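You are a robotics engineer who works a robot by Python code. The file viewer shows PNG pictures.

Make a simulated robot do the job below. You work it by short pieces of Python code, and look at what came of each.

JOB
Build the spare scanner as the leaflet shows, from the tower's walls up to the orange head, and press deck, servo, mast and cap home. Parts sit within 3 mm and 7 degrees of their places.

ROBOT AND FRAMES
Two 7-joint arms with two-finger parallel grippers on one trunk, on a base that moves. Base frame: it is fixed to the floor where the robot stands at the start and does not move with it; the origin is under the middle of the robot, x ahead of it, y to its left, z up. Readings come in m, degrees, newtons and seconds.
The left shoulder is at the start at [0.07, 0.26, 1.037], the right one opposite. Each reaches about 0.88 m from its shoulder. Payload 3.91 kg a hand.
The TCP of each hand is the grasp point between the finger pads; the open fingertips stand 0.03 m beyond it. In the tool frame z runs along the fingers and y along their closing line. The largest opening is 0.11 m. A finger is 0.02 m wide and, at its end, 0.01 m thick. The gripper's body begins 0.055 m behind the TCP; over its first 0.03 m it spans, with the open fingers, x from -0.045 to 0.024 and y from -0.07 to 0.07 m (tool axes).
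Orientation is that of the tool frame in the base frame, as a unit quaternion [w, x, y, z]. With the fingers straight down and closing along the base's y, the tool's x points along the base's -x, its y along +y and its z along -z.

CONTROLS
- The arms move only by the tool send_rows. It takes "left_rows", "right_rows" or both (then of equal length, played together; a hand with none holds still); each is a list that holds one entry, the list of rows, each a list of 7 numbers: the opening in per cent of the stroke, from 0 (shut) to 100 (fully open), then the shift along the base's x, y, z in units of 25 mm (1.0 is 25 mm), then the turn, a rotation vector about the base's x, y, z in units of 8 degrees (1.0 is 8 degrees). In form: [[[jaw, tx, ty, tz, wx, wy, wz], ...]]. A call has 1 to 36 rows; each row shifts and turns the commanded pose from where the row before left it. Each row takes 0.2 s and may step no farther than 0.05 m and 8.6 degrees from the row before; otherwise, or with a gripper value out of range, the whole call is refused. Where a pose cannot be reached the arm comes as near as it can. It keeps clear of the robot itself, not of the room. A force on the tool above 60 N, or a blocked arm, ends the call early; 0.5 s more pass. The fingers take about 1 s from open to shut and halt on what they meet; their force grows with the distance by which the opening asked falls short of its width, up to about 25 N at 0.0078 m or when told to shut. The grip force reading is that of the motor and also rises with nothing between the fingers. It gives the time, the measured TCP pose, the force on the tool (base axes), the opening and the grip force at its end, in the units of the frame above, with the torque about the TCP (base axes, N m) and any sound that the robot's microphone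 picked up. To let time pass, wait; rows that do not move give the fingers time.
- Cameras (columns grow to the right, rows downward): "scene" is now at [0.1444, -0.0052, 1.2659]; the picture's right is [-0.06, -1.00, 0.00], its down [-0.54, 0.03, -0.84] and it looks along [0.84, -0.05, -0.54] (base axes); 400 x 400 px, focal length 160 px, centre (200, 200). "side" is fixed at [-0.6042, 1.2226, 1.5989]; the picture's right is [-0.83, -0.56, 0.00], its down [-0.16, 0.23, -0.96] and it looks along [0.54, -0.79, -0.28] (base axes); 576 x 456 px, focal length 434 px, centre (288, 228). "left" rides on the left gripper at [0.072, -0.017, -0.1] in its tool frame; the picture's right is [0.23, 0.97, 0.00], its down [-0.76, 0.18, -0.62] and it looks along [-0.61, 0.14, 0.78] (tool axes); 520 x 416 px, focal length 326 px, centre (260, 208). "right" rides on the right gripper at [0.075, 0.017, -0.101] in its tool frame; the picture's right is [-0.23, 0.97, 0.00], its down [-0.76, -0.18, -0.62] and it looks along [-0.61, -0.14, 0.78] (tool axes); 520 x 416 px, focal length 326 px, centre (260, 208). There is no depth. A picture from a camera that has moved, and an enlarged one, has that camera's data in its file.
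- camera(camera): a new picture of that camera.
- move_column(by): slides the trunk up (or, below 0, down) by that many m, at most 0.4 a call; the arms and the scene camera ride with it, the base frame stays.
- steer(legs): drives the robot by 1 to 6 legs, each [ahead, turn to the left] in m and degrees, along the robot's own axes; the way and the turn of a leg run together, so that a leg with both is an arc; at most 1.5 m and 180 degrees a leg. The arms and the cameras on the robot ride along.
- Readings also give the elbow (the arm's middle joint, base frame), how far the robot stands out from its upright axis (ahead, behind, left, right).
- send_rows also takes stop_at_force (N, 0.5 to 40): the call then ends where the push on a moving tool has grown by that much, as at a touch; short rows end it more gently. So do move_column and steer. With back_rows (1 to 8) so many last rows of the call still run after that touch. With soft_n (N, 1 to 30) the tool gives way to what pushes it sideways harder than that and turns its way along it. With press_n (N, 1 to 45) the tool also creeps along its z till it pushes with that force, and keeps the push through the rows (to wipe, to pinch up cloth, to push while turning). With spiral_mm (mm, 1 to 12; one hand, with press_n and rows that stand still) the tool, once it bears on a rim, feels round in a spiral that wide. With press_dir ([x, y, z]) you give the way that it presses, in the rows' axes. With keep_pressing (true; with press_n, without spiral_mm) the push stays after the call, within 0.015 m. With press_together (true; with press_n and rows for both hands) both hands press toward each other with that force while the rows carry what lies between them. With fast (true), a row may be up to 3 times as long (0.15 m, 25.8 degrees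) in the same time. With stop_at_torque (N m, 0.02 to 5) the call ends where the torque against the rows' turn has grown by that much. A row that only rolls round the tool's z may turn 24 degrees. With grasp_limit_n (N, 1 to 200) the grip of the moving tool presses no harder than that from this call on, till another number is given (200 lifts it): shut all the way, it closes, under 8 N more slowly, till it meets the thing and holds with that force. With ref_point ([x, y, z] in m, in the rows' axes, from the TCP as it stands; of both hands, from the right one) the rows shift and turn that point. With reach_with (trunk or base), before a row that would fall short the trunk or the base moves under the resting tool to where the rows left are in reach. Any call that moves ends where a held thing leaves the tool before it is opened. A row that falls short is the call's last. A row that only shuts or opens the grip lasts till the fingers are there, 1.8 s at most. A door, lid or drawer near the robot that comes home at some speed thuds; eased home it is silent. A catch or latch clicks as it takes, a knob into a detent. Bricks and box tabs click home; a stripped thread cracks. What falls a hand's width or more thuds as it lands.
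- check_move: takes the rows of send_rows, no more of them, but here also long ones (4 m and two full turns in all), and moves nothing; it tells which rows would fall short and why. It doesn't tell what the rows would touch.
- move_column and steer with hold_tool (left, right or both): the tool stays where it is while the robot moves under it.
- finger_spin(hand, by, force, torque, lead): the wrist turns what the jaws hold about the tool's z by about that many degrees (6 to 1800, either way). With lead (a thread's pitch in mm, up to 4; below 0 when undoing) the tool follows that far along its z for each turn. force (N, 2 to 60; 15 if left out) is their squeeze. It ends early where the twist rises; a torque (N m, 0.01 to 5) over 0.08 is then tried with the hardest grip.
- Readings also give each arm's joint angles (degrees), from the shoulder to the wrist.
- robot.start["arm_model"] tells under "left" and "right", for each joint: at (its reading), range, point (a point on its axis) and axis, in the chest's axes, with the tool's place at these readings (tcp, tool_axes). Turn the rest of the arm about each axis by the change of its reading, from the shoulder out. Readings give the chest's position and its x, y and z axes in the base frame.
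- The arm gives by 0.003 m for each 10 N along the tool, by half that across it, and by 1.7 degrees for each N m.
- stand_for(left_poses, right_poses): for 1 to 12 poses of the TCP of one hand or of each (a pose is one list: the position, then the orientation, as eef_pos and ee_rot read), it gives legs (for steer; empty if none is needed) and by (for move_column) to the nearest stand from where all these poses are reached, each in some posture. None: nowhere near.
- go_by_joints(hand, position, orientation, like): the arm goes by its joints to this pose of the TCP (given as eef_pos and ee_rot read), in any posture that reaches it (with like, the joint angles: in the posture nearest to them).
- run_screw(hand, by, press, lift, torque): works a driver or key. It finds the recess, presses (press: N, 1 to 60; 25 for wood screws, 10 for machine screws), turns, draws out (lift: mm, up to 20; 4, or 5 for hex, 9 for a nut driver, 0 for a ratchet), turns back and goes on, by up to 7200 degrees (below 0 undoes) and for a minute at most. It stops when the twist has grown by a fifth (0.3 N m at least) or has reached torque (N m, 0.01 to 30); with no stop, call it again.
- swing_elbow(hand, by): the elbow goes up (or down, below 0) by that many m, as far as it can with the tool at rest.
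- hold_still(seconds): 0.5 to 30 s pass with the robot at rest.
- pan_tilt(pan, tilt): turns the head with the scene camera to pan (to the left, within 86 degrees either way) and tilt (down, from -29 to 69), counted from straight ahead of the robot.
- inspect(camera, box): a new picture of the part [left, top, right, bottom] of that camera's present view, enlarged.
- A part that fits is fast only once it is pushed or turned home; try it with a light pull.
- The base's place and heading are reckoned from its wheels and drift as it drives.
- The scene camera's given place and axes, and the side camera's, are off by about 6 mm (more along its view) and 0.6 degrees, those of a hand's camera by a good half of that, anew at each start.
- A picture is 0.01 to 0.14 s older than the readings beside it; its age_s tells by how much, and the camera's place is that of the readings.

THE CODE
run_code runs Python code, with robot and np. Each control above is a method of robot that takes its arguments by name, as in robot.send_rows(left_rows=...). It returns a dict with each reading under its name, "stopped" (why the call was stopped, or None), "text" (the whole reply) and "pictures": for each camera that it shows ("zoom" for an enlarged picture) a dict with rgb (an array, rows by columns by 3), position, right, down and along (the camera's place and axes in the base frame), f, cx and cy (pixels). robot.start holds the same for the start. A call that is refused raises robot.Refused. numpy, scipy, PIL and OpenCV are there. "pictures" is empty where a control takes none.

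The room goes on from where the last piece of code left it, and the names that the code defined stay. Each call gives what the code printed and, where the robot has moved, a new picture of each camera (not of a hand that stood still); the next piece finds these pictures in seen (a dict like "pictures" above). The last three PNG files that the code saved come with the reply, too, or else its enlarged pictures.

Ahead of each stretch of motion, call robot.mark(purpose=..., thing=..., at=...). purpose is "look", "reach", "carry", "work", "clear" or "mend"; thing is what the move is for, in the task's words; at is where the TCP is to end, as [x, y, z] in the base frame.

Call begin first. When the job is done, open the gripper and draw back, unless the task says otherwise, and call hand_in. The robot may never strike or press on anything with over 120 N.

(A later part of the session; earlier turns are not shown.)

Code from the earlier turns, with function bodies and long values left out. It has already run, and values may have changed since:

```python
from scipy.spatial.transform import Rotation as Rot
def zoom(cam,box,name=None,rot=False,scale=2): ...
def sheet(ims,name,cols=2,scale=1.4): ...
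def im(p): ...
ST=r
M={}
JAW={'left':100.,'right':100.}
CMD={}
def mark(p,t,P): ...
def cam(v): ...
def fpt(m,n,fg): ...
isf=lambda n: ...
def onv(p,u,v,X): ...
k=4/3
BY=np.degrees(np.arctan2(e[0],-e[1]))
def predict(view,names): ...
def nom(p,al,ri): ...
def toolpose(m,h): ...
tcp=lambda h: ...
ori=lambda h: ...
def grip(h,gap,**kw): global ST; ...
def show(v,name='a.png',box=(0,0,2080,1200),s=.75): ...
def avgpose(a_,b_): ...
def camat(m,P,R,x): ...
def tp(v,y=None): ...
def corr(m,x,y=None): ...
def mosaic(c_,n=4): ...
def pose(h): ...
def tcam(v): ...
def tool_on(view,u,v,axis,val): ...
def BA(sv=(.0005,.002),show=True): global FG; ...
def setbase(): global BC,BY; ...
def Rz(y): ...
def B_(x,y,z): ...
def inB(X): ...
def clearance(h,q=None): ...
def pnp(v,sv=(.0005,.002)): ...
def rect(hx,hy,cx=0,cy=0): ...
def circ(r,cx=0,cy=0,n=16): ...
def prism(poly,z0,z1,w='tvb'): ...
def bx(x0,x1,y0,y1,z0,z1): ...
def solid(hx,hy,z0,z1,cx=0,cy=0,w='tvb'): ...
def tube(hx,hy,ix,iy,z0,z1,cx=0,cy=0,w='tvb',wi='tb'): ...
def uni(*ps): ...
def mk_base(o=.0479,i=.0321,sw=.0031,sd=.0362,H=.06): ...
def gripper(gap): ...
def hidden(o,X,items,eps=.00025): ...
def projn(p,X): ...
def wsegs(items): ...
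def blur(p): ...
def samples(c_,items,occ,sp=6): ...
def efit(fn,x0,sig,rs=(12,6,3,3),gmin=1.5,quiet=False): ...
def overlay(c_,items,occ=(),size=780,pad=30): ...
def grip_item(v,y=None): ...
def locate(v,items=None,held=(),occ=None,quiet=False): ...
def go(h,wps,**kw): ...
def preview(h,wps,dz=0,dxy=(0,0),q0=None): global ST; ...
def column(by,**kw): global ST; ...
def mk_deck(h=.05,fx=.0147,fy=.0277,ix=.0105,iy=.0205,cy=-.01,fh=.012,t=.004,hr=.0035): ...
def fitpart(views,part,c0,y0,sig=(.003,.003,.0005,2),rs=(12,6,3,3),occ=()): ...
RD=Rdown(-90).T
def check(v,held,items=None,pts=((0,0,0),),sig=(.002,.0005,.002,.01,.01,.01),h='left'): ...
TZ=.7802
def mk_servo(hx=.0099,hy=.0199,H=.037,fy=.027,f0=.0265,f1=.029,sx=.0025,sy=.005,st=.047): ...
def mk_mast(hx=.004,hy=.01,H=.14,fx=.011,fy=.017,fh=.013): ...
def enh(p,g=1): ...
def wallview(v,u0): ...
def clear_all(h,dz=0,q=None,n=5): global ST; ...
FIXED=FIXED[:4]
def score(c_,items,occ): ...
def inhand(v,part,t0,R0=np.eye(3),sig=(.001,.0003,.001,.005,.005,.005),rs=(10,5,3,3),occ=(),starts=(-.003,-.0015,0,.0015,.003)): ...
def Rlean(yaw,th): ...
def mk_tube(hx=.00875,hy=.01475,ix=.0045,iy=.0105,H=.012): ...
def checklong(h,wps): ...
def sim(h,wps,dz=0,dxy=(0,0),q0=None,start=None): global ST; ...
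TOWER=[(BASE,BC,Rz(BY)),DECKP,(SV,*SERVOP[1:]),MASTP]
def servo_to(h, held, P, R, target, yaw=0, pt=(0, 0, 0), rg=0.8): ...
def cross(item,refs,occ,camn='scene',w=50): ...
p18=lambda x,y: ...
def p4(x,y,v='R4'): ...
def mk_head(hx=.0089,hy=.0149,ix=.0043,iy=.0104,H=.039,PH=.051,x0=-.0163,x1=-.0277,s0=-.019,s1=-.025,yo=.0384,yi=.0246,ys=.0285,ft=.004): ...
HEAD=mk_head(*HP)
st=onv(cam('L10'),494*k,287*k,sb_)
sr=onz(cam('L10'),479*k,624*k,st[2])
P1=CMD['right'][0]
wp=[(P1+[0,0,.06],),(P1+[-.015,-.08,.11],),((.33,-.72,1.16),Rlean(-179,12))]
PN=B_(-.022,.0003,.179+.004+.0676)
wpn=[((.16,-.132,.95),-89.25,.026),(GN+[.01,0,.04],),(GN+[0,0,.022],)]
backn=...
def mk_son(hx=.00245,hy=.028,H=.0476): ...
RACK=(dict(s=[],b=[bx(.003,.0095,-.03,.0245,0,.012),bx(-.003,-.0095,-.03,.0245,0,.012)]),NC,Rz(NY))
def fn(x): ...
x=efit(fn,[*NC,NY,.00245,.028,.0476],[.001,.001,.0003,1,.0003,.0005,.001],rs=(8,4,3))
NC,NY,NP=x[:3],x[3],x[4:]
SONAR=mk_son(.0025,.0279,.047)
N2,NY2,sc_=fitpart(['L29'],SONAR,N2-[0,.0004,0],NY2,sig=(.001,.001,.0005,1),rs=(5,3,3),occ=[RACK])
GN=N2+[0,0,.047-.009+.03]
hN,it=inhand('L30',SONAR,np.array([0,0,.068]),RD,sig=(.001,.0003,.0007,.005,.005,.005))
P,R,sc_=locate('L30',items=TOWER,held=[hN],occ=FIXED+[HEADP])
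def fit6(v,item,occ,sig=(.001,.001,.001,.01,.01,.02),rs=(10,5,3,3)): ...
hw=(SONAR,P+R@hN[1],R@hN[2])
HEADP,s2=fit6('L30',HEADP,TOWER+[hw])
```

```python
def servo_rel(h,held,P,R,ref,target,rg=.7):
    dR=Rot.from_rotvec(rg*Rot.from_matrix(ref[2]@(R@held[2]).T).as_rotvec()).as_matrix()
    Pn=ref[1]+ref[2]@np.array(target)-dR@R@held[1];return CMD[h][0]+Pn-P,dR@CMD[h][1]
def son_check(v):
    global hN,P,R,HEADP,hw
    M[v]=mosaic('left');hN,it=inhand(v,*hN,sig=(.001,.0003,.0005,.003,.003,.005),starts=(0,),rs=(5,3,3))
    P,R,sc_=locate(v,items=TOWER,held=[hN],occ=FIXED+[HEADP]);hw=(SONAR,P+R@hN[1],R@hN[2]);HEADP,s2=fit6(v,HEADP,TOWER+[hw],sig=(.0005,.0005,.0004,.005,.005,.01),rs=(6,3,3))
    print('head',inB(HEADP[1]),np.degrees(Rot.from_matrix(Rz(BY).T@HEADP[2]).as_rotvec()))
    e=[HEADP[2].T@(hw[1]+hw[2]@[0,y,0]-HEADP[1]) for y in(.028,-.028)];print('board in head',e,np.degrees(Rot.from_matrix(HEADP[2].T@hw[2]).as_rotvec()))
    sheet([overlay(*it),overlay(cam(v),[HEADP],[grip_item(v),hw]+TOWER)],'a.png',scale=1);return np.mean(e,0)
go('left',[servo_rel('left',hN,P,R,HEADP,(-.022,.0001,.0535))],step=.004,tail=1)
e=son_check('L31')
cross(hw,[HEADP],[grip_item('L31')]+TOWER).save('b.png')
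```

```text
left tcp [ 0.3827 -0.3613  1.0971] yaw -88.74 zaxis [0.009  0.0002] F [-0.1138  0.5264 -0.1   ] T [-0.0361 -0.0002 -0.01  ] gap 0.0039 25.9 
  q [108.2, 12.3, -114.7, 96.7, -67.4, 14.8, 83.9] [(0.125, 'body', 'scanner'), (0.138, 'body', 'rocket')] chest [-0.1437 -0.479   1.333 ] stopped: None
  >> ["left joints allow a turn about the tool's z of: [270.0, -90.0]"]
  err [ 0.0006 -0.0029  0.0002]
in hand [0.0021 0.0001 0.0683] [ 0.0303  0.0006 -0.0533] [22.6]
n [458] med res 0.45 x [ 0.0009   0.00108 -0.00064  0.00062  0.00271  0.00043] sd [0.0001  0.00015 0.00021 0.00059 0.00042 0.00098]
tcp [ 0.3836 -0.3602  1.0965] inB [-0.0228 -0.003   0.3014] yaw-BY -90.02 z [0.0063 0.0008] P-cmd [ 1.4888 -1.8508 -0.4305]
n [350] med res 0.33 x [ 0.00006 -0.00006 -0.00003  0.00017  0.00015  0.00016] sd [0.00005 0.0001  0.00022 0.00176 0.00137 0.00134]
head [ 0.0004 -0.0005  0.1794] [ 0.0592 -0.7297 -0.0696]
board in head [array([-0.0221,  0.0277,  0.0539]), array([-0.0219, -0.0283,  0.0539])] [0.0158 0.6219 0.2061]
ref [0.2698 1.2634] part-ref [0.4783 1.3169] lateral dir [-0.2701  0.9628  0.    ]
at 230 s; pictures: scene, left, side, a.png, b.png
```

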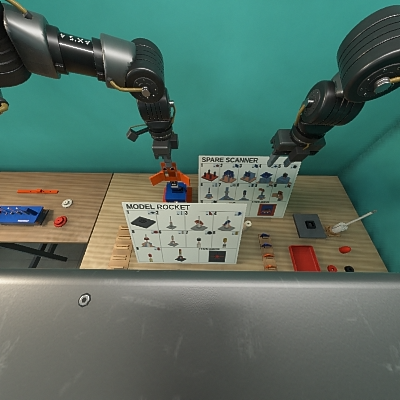

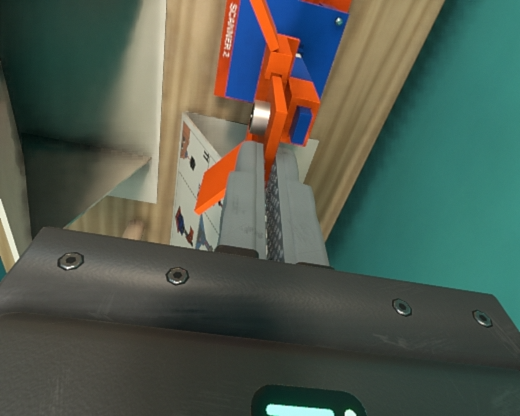

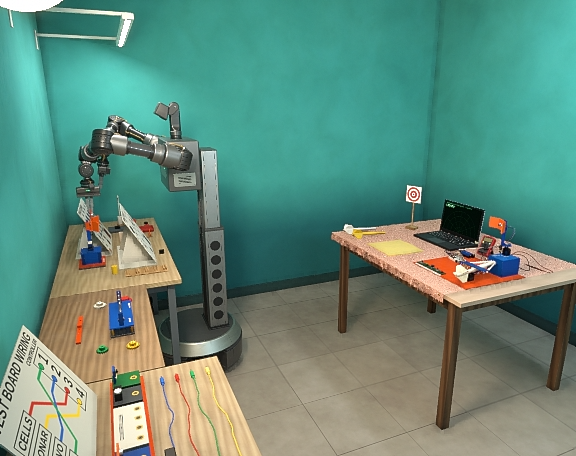

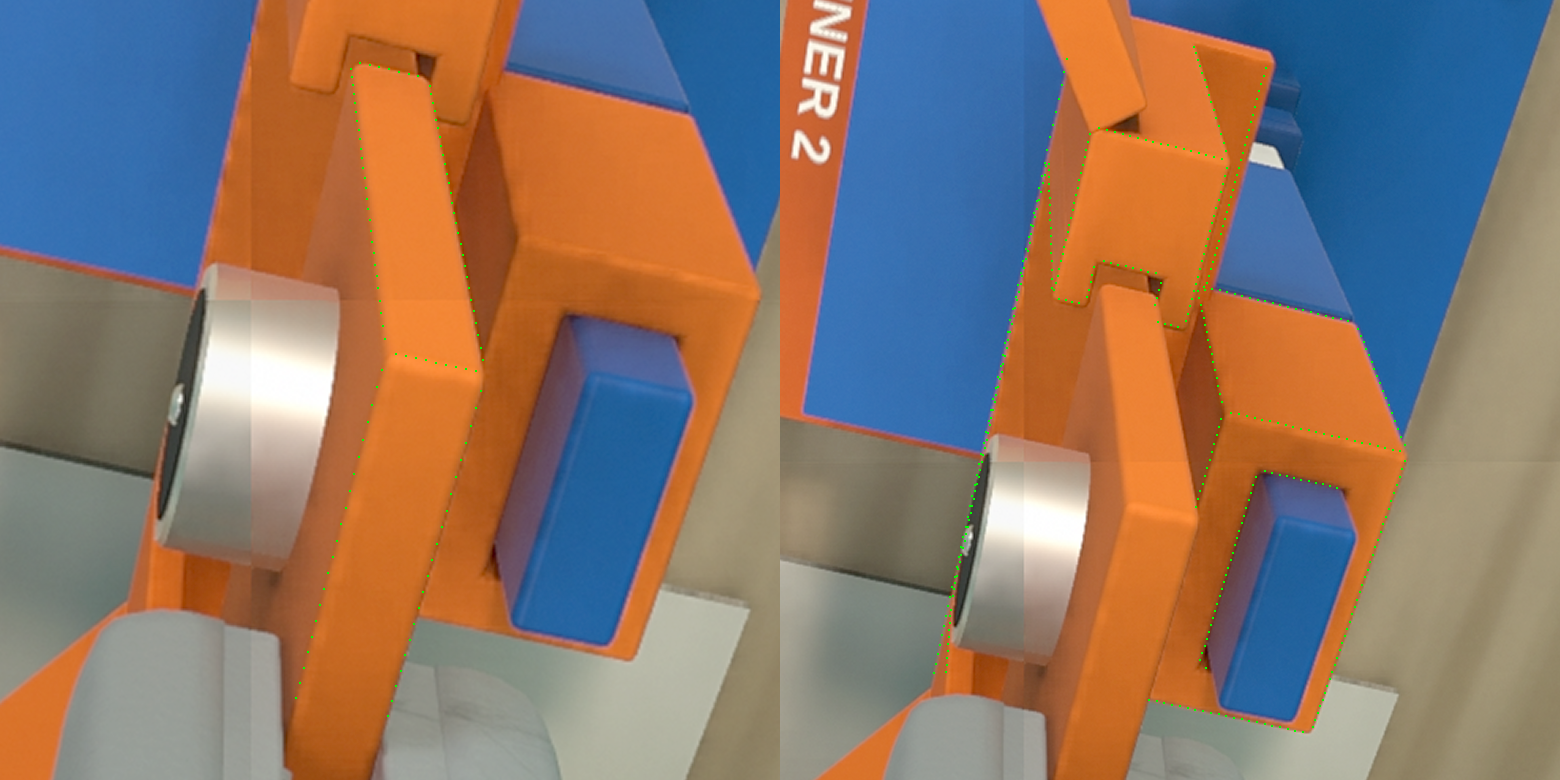

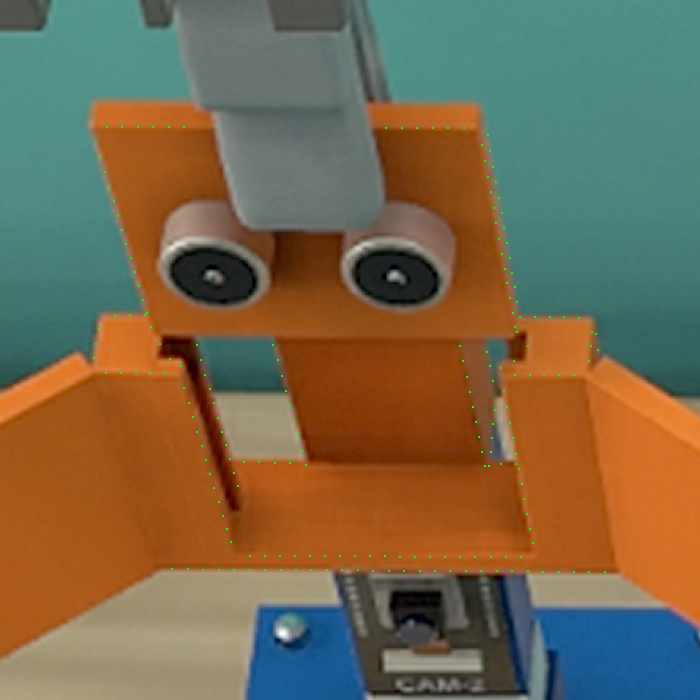

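```python
P0=CMD['left'][0]
go('left',[(P0+[.0003,.0002,-.0505],)],step=.004,stop_at_force=4)
e=son_check('L32')
```

```text
left tcp [ 0.3842 -0.362   1.0449] yaw -88.73 zaxis [0.0084 0.0007] F [0.5244 0.4743 0.3   ] T [-0.0083 -0.0056  0.    ] gap 0.0039 25.3 
  q [102.5, 11.5, -116.5, 94.8, -65.1, 9.7, 83.0] [(0.084, 'body', 'scanner'), (0.104, 'body', 'rocket')] chest [-0.1437 -0.479   1.333 ] stopped: None
  >> ["left joints allow a turn about the tool's z of: [260.0, -90.0]"]
  err [ 0.0018 -0.0038 -0.0015]
in hand [0.0023 0.0001 0.0684] [ 0.0062 -0.0034  0.0591] [14.6]
n [480] med res 0.27 x [-0.00006  0.00065  0.00023  0.00152  0.00436  0.00087] sd [0.00009 0.00013 0.00017 0.00069 0.00042 0.00087]
tcp [ 0.3841 -0.3613  1.0451] inB [-0.0223 -0.0041  0.25  ] yaw-BY -89.98 z [0.0041 0.0022] P-cmd [ 1.7132 -3.1514 -1.3093]
n [315] med res 0.39 x [-0.00025 -0.0003  -0.00017  0.00216  0.00953  0.00005] sd [0.00007 0.00009 0.00019 0.00157 0.00126 0.0014 ]
head [ 0.0002 -0.0008  0.1793] [ 0.195  -0.1865 -0.068 ]
board in head [array([-0.0221,  0.0271,  0.0024]), array([-0.022 , -0.0289,  0.0024])] [-0.0418  0.2093  0.1854]
at 233 s; pictures: scene, left, side, a.png
```

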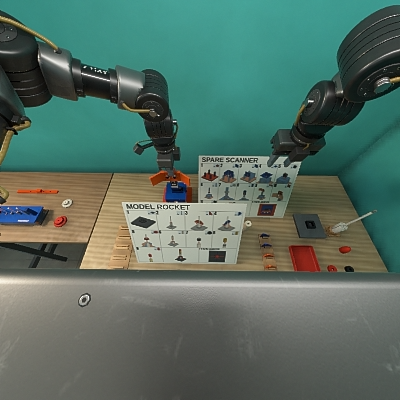

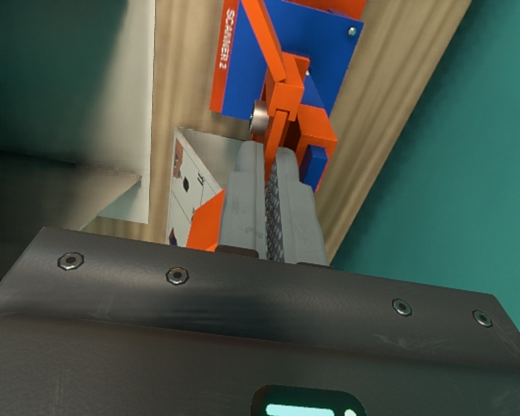

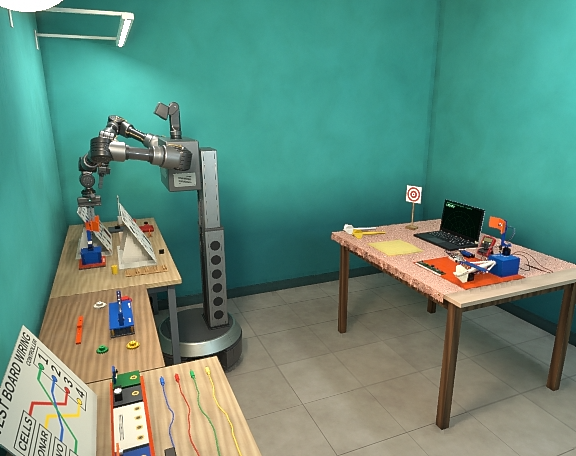

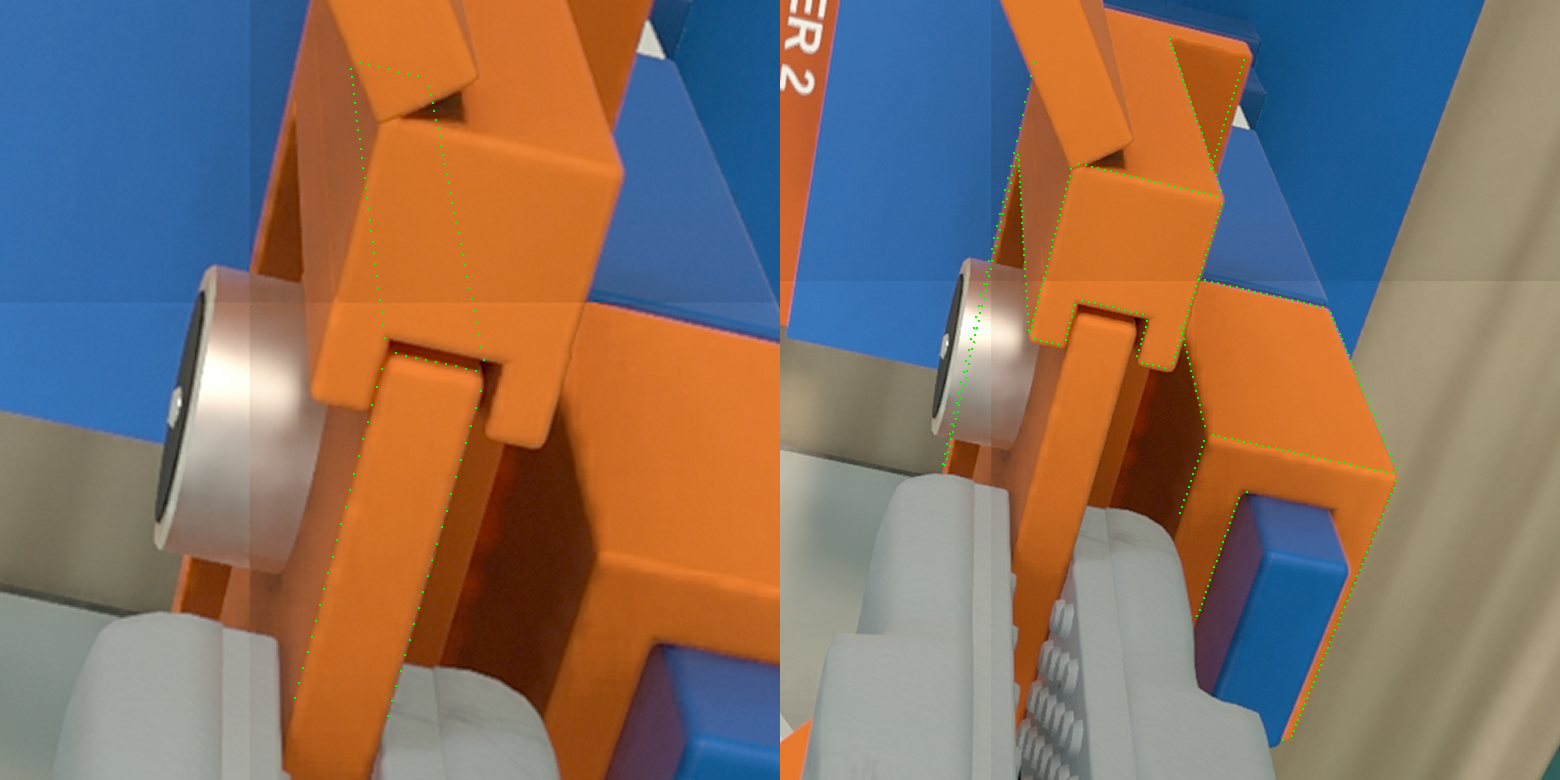

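```python
def mk_cap(hx=.0078,hy=.0138,H=.0215): return solid(hx,hy,0,H)
def fn(x): return [(cam('L28'),[(mk_cap(*x[4:]),x[:3],Rz(x[3]))],[])]
x=efit(fn,[.0435,-.3953,TZ,93.5,.0078,.0138,.0215],[.002,.002,.0002,2,.001,.001,.001],rs=(8,4,3,3));KC,KY,KP=x[:3],x[3],x[4:];CAP=mk_cap(*KP)
CMD['left']=(P.copy(),CMD['left'][1]);P1=P.copy()
for t_ in(0,-10,-20):
    Rg=Rlean(KY-180,t_);Rp=Rlean(BY-180,t_);GK=KC+[0,0,.007]-Rg[:,2]*.03;PK=B_(0,0,.221+.007)-Rp[:,2]*.03
    wpk=[(P1+[0,0,.05],),((.24,-.37,1.125),Rg),((.15,-.38,1.06),),(GK+[.03,0,.11],),(GK+[0,0,.035],)]
    backk=[(GK,),(GK+[0,0,.035],),(GK+[.03,0,.11],),((.15,-.38,1.06),),((.24,-.37,1.13),),(PK+[0,0,.05],Rp),(PK,)]
    print(t_);checklong('left',wpk+backk);sim('left',wpk+backk)
sheet([overlay(*fn(x)[0],size=600),im(zoom('scene',[148,152,204,208])).resize((600,600))],'a.png',scale=1)
```

```text
n [82] med res 0.27 x [ 0.0433  -0.39736  0.78022 93.82489  0.00777  0.01363  0.02267] sd [0.00026 0.00033 0.0002  0.96612 0.00017 0.00019 0.00031]
0
14 every row is in reach
[ 0.384 -0.361  1.095] -89 0.0 [ 108   13 -114   97  -68   14   84] (0.105, 'body', 'scanner')
[ 0.24  -0.37   1.125] -86 0.0 [ 113   14 -106  129  -68   11  117] (0.123, 'body', 'rocket')
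[ 0.15 -0.38  1.06] -86 0.0 [ 108    2 -113  143  -62   -6  139] (0.077, 'body', 'rocket')
[ 0.073 -0.397  0.927] -86 0.0 [  87  -15 -131  137  -63  -31  149] (0.058, 'body', 'rocket')
[ 0.043 -0.397  0.852] -86 0.0 [  73  -16 -139  127  -62  -39  143] (0.045, 'body', 'rocket')
[ 0.043 -0.397  0.817] -86 0.0 [  69  -14 -142  121  -58  -40  135] (0.028, 'body', 'rocket')
[ 0.043 -0.397  0.852] -86 0.0 [  74  -17 -140  127  -61  -39  144] (0.045, 'body', 'rocket')
[ 0.073 -0.397  0.927] -86 0.0 [  87  -16 -131  137  -62  -31  149] (0.05, 'body', 'rocket')
[ 0.15 -0.38  1.06] -86 0.0 [ 111    1 -116  143  -58   -7  138] (0.059, 'body', 'rocket')
[ 0.24 -0.37  1.13] -86 0.0 [ 120   12 -114  130  -59   12  117] (0.095, 'body', 'rocket')
[ 0.406 -0.357  1.103] -179 0.0 [ 118    6 -134   94  -48   25   -3] (0.078, 'cam', 'wall')
[ 0.406 -0.357  1.053] -179 0.0 [ 112    5 -136   92  -46   21   -3] (0.078, 'cam', 'wall')
-10
14 left hand would fall short: row 4, 8 (row 4: joint 3, 4 at its end (1 is at the shoulder); short by 0.046 m and 0.0 degrees; another posture of the arm reaches the last pose; with reach_with the robot looks for a place from which the rows are in reach)
[ 0.384 -0.361  1.095] -89 0.0 [ 108   13 -114   97  -68   14   84] (0.105, 'body', 'scanner')
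[ 0.24  -0.37   1.125] -86 0.0 [ 111   22 -105  133  -63    5  114] (0.12, 'body', 'rocket')
[ 0.15 -0.38  1.06] -86 0.82 [ 127   -8 -146  143  -14  -16  123] (0.069, 'body', 'rocket')
[ 0.073 -0.392  0.927] -86 0.95 [  93  -17 -146  140  -35  -45  136] (0.054, 'body', 'rocket')
[ 0.043 -0.392  0.852] -86 0.0 [  75  -11 -146  131  -44  -51  129] (0.048, 'body', 'rocket')
[ 0.043 -0.392  0.817] -86 0.0 [  69   -6 -146  125  -40  -51  118] (0.03, 'body', 'rocket')
[ 0.043 -0.392  0.852] -86 0.0 [  74  -10 -145  131  -44  -51  129] (0.048, 'body', 'rocket')
[ 0.073 -0.392  0.927] -86 0.0 [  89  -12 -140  141  -46  -45  138] (0.052, 'body', 'rocket')
[ 0.15 -0.38  1.06] -86 0.95 [ 127   -8 -146  143  -14  -16  123] (0.054, 'body', 'rocket')
[ 0.24 -0.37  1.13] -86 0.0 [ 137    4 -146  133  -16    6  114] (0.09, 'body', 'rocket')
[ 0.412 -0.357  1.103] -179 0.0 [ 119   -1 -146   85  -36   43   -2] (0.054, 'cam', 'wall')
[ 0.412 -0.357  1.053] -179 0.0 [ 113   -1 -146   83  -36   39   -3] (0.054, 'cam', 'wall')
-20
14 left hand would fall short: row 3, 4, 5, 7, 8, 9 (row 3: joint 4 at its end (1 is at the shoulder); short by 0.009 m and 0.0 degrees; another posture of the arm reaches the last pose; with reach_with the robot looks for a place from which the rows are in reach)
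[ 0.384 -0.361  1.095] -89 0.0 [ 108   13 -114   97  -68   14   84] (0.105, 'body', 'scanner')
[ 0.24  -0.37   1.125] -86 0.0 [ 107   30 -104  135  -57    1  109] (0.117, 'body', 'rocket')
[ 0.15 -0.38  1.06] -86 1.77 [ 121    4 -146  143  -13  -19  111] (0.057, 'body', 'rocket')
[ 0.073 -0.387  0.925] -86 1.91 [  86    1 -146  142  -24  -54  109] (0.041, 'body', 'rocket')
[ 0.043 -0.387  0.85 ] -86 0.0 [  70    8 -146  132  -19  -58   90] (0.044, 'body', 'rocket')
[ 0.043 -0.387  0.815] -86 0.0 [  65   11 -146  126  -13  -55   80] (0.026, 'body', 'rocket')
[ 0.043 -0.387  0.85 ] -86 0.0 [  70    8 -146  132  -19  -58   90] (0.044, 'body', 'rocket')
[ 0.073 -0.387  0.925] -86 0.0 [  86    1 -146  142  -24  -54  110] (0.048, 'body', 'rocket')
[ 0.15 -0.38  1.06] -86 1.91 [ 121    4 -146  143  -13  -19  111] (0.041, 'body', 'rocket')
[ 0.24 -0.37  1.13] -86 0.38 [ 134   13 -146  135  -13    1  107] (0.083, 'body', 'rocket')
[ 0.417 -0.356  1.101] -179 0.0 [ 114   -3 -146   73  -44   58  -12] (0.033, 'cam', 'wall')
[ 0.417 -0.356  1.051] -179 0.0 [ 108   -3 -146   70  -44   54  -13] (0.033, 'cam', 'wall')
at 233 s; pictures: scene, side, a.png
```

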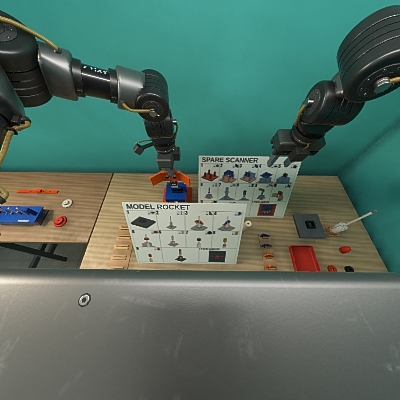

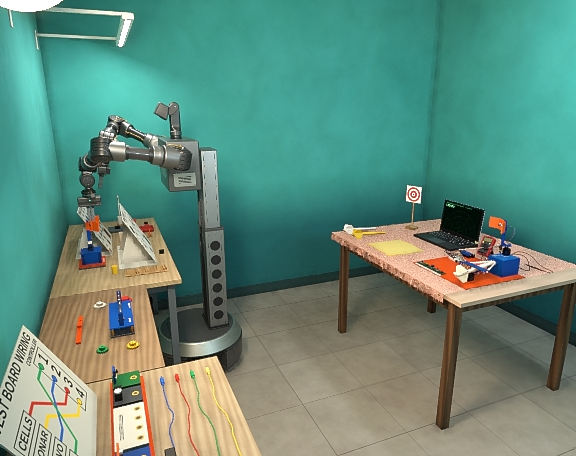

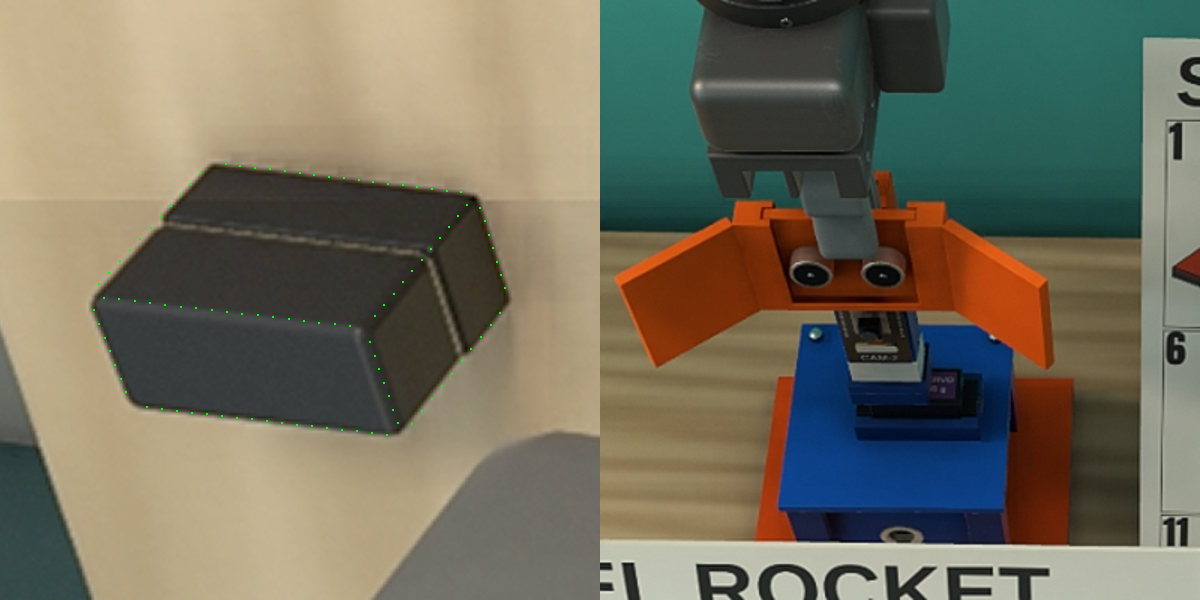

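```python
print(CMD['left'], tcp('left'), P1)
print(KC,KY,BY)
```

```text
(array([ 0.3841, -0.3613,  1.0451]), array([[-0.0202,  0.9997,  0.013 ],
       [ 0.9998,  0.0202,  0.0006],
       [ 0.0003,  0.013 , -0.9999]])) [ 0.3842 -0.362   1.0449] [ 0.3841 -0.3613  1.0451]
[ 0.0433 -0.3974  0.7802] 93.8248877527385 1.3011755619952194
at 233 s; pictures: none, as the robot has not moved
```

```python
z1=zoom('side',[66,200,126,248]);z2=zoom('scene',[148,152,204,208])
p=robot.camera(camera='scene')['pictures']['scene'];pl=robot.camera(camera='left')['pictures']['left']
sheet([im(z1),im(z2),im(p),im(pl)],'a.png',cols=2,scale=1.5)
print(JAW, CAP)
```

```text
{'left': 0.0, 'right': 38.18181818181819} {'s': [[(np.float64(0.007765339749530408), np.float64(0.013625825243348598), np.float64(0.022671139780481644)), (np.float64(-0.007765339749530408), np.float64(0.013625825243348598), np.float64(0.022671139780481644))], [(np.float64(0.007765339749530408), np.float64(0.013625825243348598), 0), (np.float64(-0.007765339749530408), np.float64(0.013625825243348598), 0)], [(np.float64(0.007765339749530408), np.float64(0.013625825243348598), 0), (np.float64(0.007765339749530408), np.float64(0.013625825243348598), np.float64(0.022671139780481644))], [(np.float64(-0.007765339749530408), np.float64(0.013625825243348598), np.float64(0.022671139780481644)), (np.float64(-0.007765339749530408), np.float64(-0.013625825243348598), np.float64(0.022671139780481644))], [(np.float64(-0.007765339749530408), np.float64(0.013625825243348598), 0), (np.float64(-0.007765339749530408), np.float64(-0.013625825243348598), 0)], [(np.float64(-0.007765339749530408), np.float64(0.013625825243348598), 0), (np.float64(-0.007765339749530408), np.float64(0.013625825243348598), np.float64(0.022671139780481644))], [(np.float64(-0.007765339749530408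), np.float64(-0.013625825243348598), np.float64(0.022671139780481644)), (np.float64(0.007765339749530408), np.float64(-0.013625825243348598), np.float64(0.022671139780481644))], [(np.float64(-0.007765339749530408), np.float64(-0.013625825243348598), 0), (np.float64(0.007765339749530408), np.float64(-0.013625825243348598), 0)], [(np.float64(-0.007765339749530408), np.float64(-0.013625825243348598), 0), (np.float64(-0.007765339749530408), np.float64(-0.013625825243348598), np.float64(0.022671139780481644))], [(np.float64(0.007765339749530408), np.float64(-0.013625825243348598), np.float64(0.022671139780481644)), (np.float64(0.007765339749530408), np.float64(0.013625825243348598), np.float64(0.022671139780481644))], [(np.float64(0.007765339749530408), np.float64(-0.013625825243348598), 0), (np.float64(0.007765339749530408), np.float64(0.013625825243348598), 0)], [(np.float64(0.007765339749530408), np.float64(-0.013625825243348598), 0), (np.float64(0.007765339749530408), np.float64(-0.013625825243348598), np.float64(0.022671139780481644))]], 'b': [(array([-0.0078, -0.0136,  0.    ]), array([0.0078, 0.0136, 0.0227]))]}
at 233 s; pictures: a.png
```

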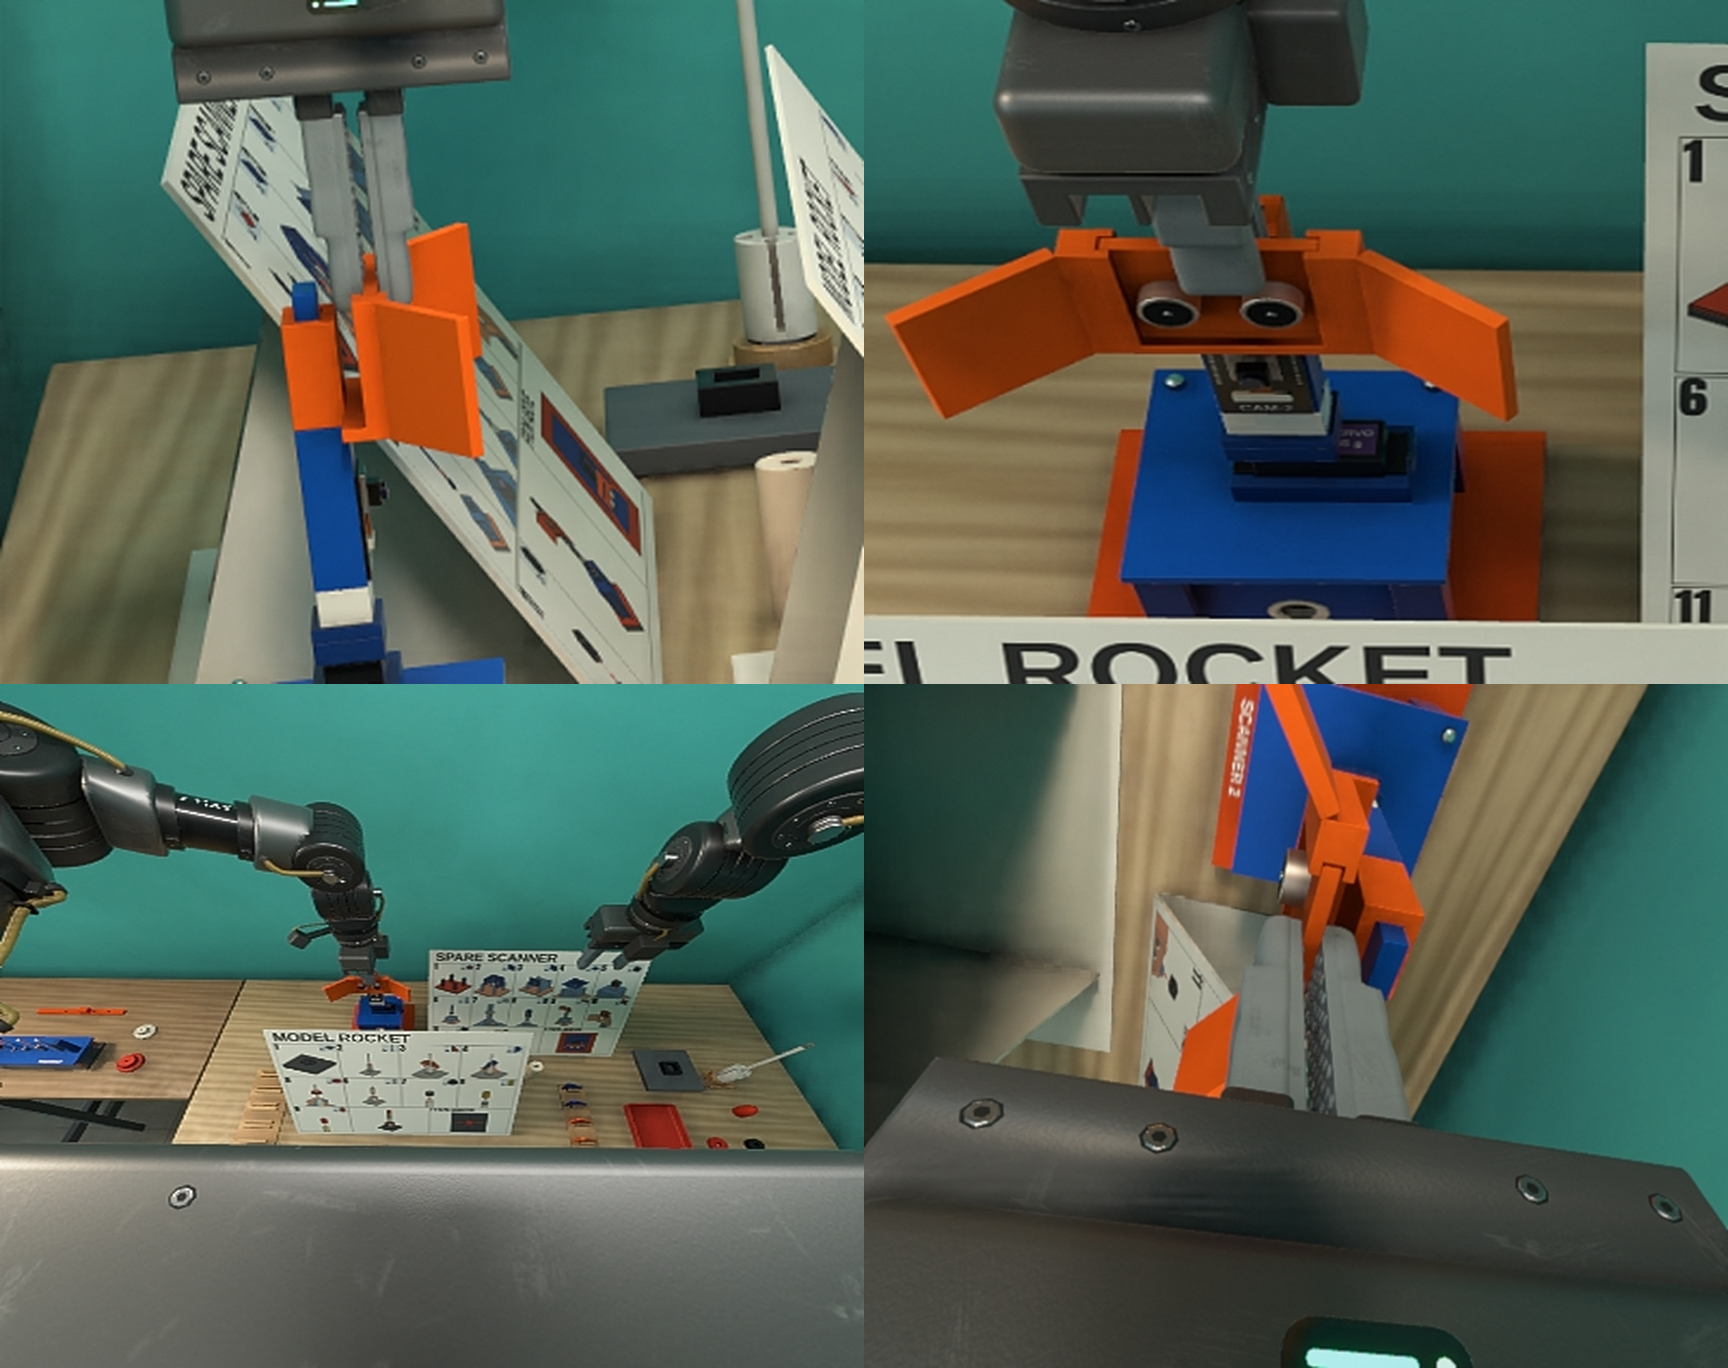

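```python
Rg=Rlean(KY-180,0);Rp=Rlean(BY-180,0);GK=KC+[0,0,.037];PK=B_(0,0,.221+.037)
wpk=[(P1+[-.0012,0,.05],None,None),((.24,-.37,1.125),None,.04),((.15,-.38,1.06),Rg,None),(GK+[.03,0,.11],None,None),(GK+[0,0,.035],None,None)]
print(GK,PK)
go('left',wpk,blend=.02,check=True)
sim('left',wpk)
```

```text
[ 0.0433 -0.3974  0.8172] [ 0.4063 -0.3567  1.0531]
15 every row is in reach
[ 0.383 -0.361  1.095] -89 0.0 [ 108   13 -114   97  -68   14   84] (0.105, 'body', 'scanner')
[ 0.24  -0.37   1.125] -89 0.0 [ 113   14 -106  130  -68   10  115] (0.122, 'body', 'rocket')
[ 0.15 -0.38  1.06] -86 0.0 [ 108    2 -113  143  -62   -6  139] (0.077, 'body', 'rocket')
[ 0.073 -0.397  0.927] -86 0.0 [  87  -15 -131  137  -63  -31  149] (0.058, 'body', 'rocket')
[ 0.043 -0.397  0.852] -86 0.0 [  73  -16 -139  127  -62  -39  143] (0.045, 'body', 'rocket')
at 233 s; pictures: scene, side
```

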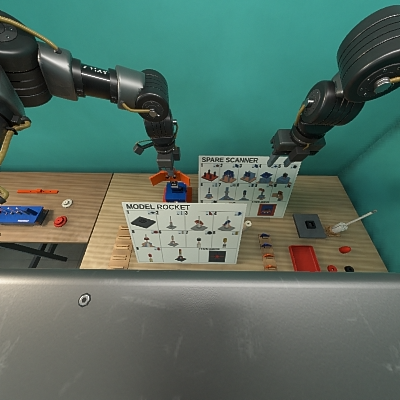

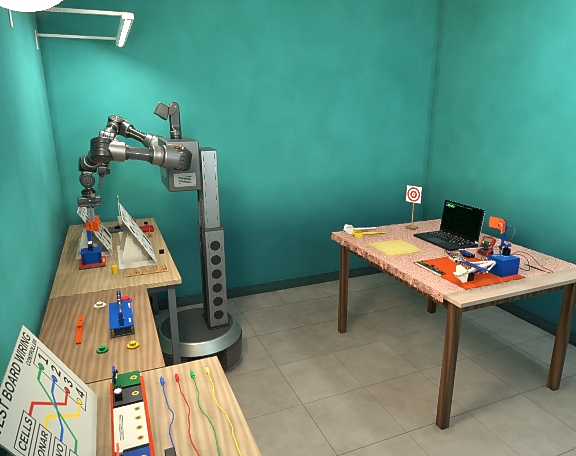

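```python
mark('clear','sonar board',P1+[-.0012,0,.05])
go('left',[(P1+[-.0012,0,0],None,.0125)],tail=2)
z1=zoom('side',[66,200,126,248]);z2=zoom('scene',[148,152,204,208])
pl=robot.camera(camera='left')['pictures']['left']
z3=zoom('side',[126,236,186,284])
sheet([im(z1),im(z2),im(z3),im(pl)],'a.png',cols=2,scale=1.5)
```

```text
left tcp [ 0.3818 -0.3617  1.0447] yaw -88.96 zaxis [ 0.0129 -0.    ] F [-0.1639 -0.4724  0.2   ] T [ 0.0195 -0.011  -0.01  ] gap 0.0129 0.1 
  q [102.5, 11.6, -116.4, 95.3, -65.1, 9.2, 83.2] [(0.085, 'body', 'scanner'), (0.102, 'body', 'rocket')] chest [-0.1438 -0.479   1.333 ] stopped: None
  >> ["left joints allow a turn about the tool's z of: [260.0, -90.0]"]
  err [-0.0012 -0.0004 -0.0004]
at 234 s; pictures: scene, left, side, a.png
```

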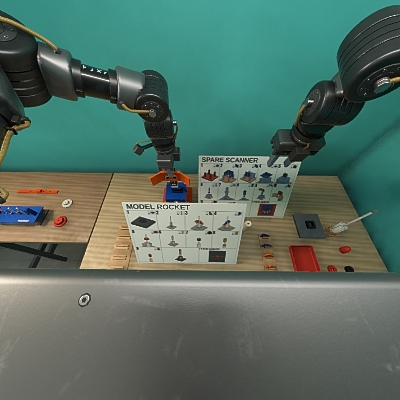

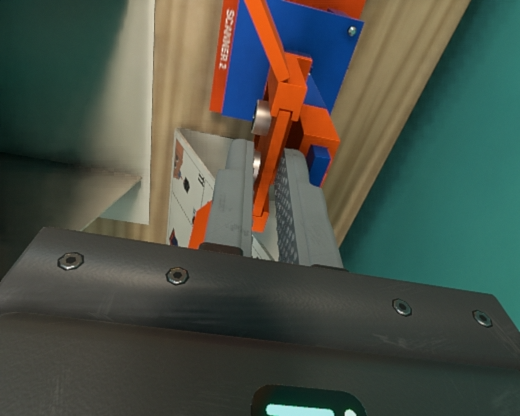

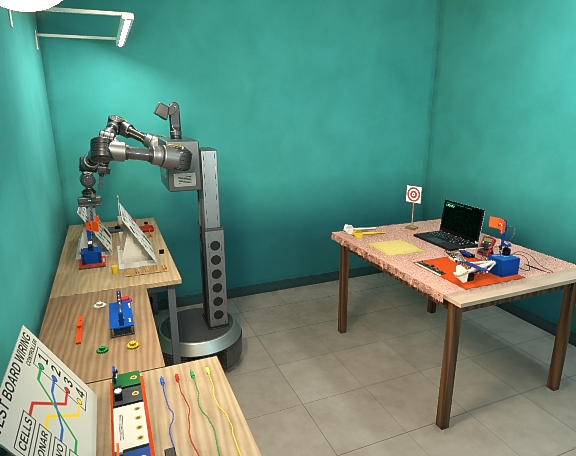

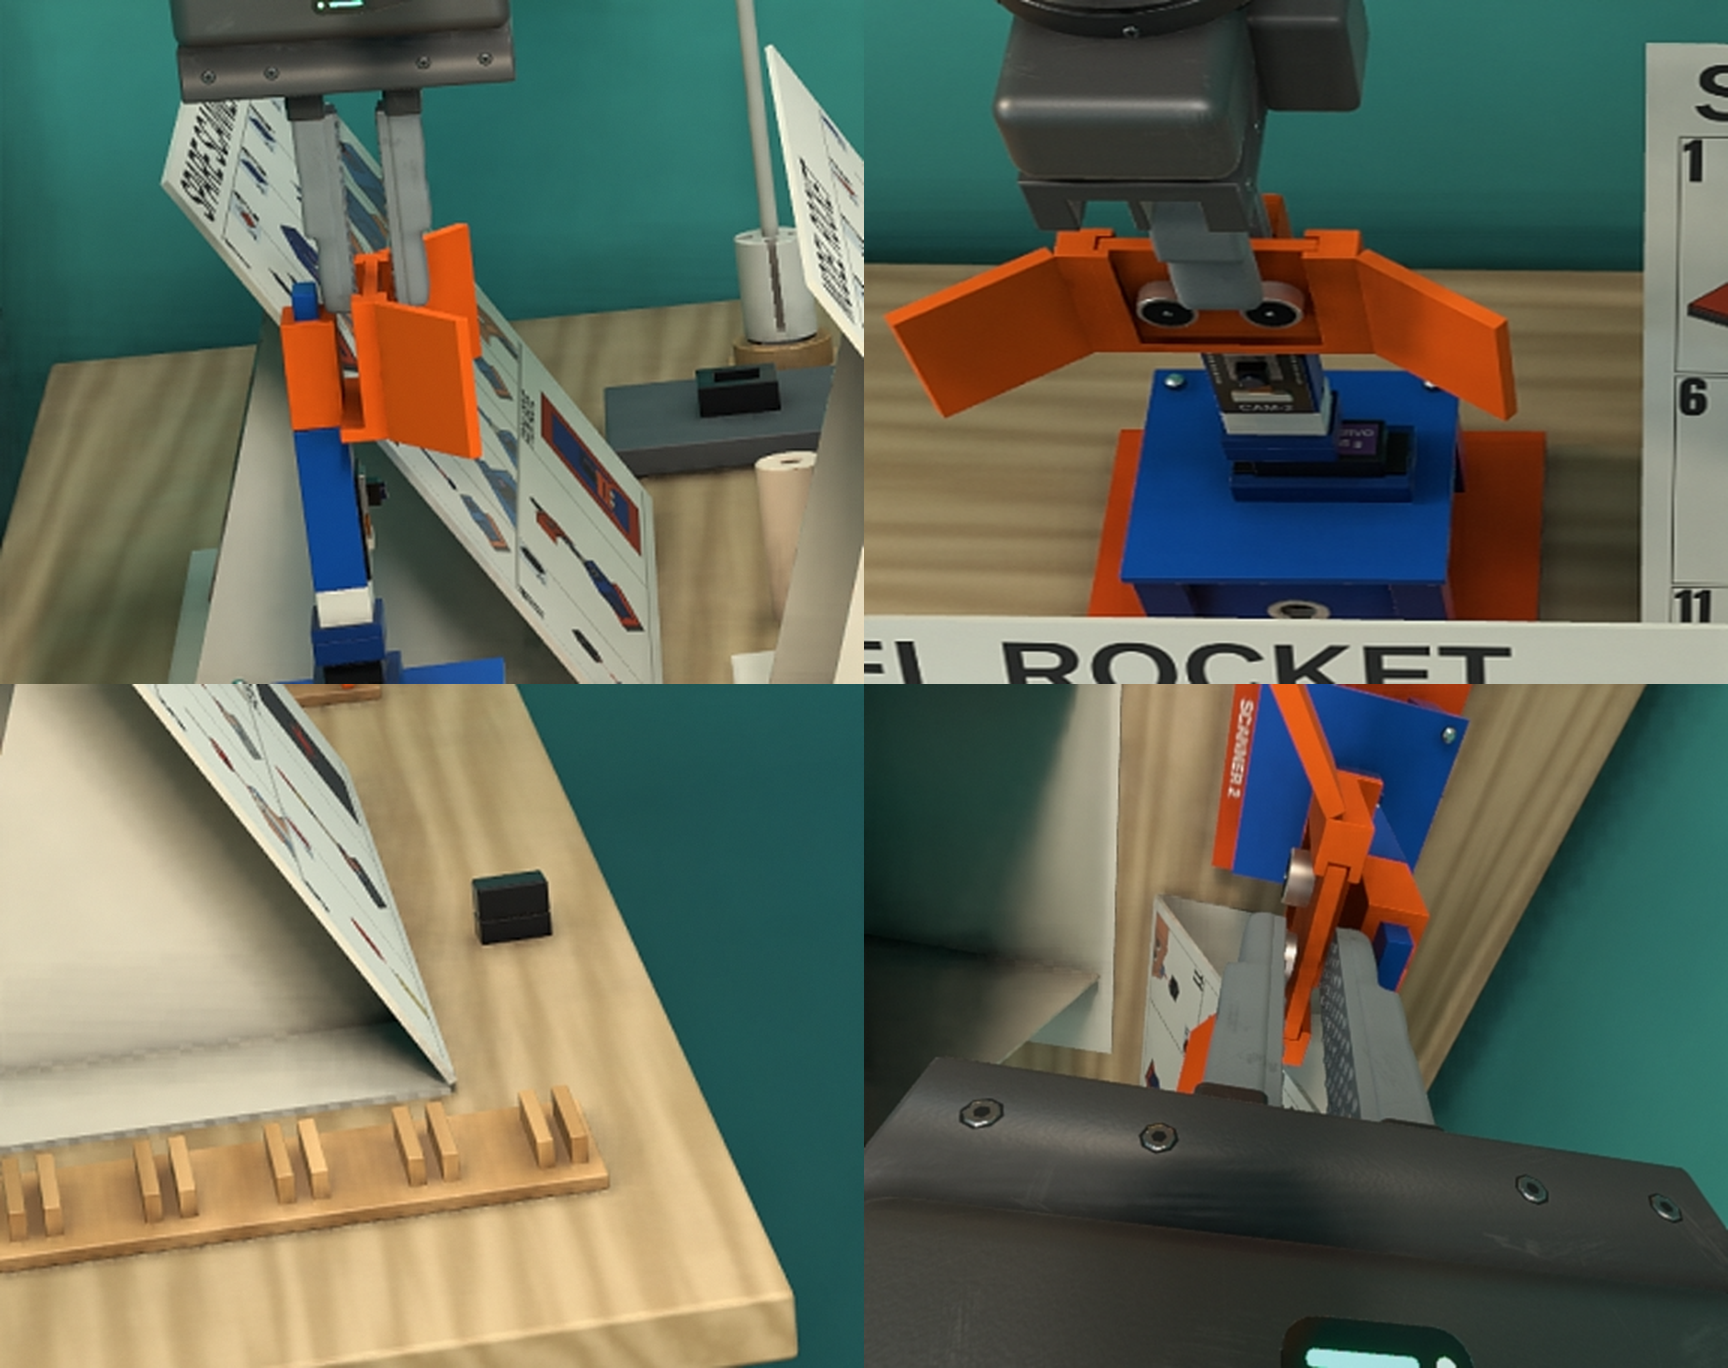

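```python
go('left',[(P1+[-.0012,0,.045],None,None)],step=.025)
M['L33']=mosaic('left')
mark('reach','cap',GK)
go('left',wpk[1:],blend=.02)
M['L34']=mosaic('left')
C,Y,sc=fitpart(['L34'],CAP,KC,KY,sig=(.003,.003,.001,2),rs=(16,8,4,3,3))
print(C,Y,C-KC,score(*sc[0]))
sheet([overlay(*sc[0])],'a.png',cols=1,scale=1);show('L33','b.png')
```

```text
left tcp [ 0.3811 -0.3604  1.0901] yaw -88.91 zaxis [0.0133 0.0004] F [-0.2256  0.6922  0.    ] T [ 0.0083  0.0056 -0.02  ] gap 0.0129 0.1 
  q [107.7, 12.3, -115.0, 97.4, -66.8, 13.6, 84.4] [(0.12, 'body', 'scanner'), (0.132, 'body', 'rocket')] chest [-0.1436 -0.4789  1.3328] stopped: None
  >> ["left joints allow a turn about the tool's z of: [270.0, -90.0]"]
  err [-0.0019  0.0009  0.0001]
left tcp [ 0.0424 -0.3959  0.8535] yaw -86.33 zaxis [0.0021 0.0009] F [ 0.8329 -0.1619 -0.5   ] T [-0.0166 -0.0112 -0.01  ] gap 0.0403 0.0 
  q [69.2, -11.9, -133.8, 127.3, -70.2, -39.6, 143.0] [(0.046, 'body', 'rocket'), (0.07, 'fore', 'rocket')] chest [-0.1439 -0.4788  1.333 ] stopped: None
  >> ["left joints allow a turn about the tool's z of: [310.0, -30.0]"]
  err [-0.0009  0.0015  0.0013]
n [144] med res 0.25 x [ 0.04259 -0.39625  0.78003 93.89087] sd [0.00007 0.00018 0.00038 0.26569]
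[ 0.0426 -0.3962  0.78  ] 93.89086579987817 [-0.0007  0.0011 -0.0002] 20.636889
at 238 s; pictures: scene, left, side, a.png, b.png
```

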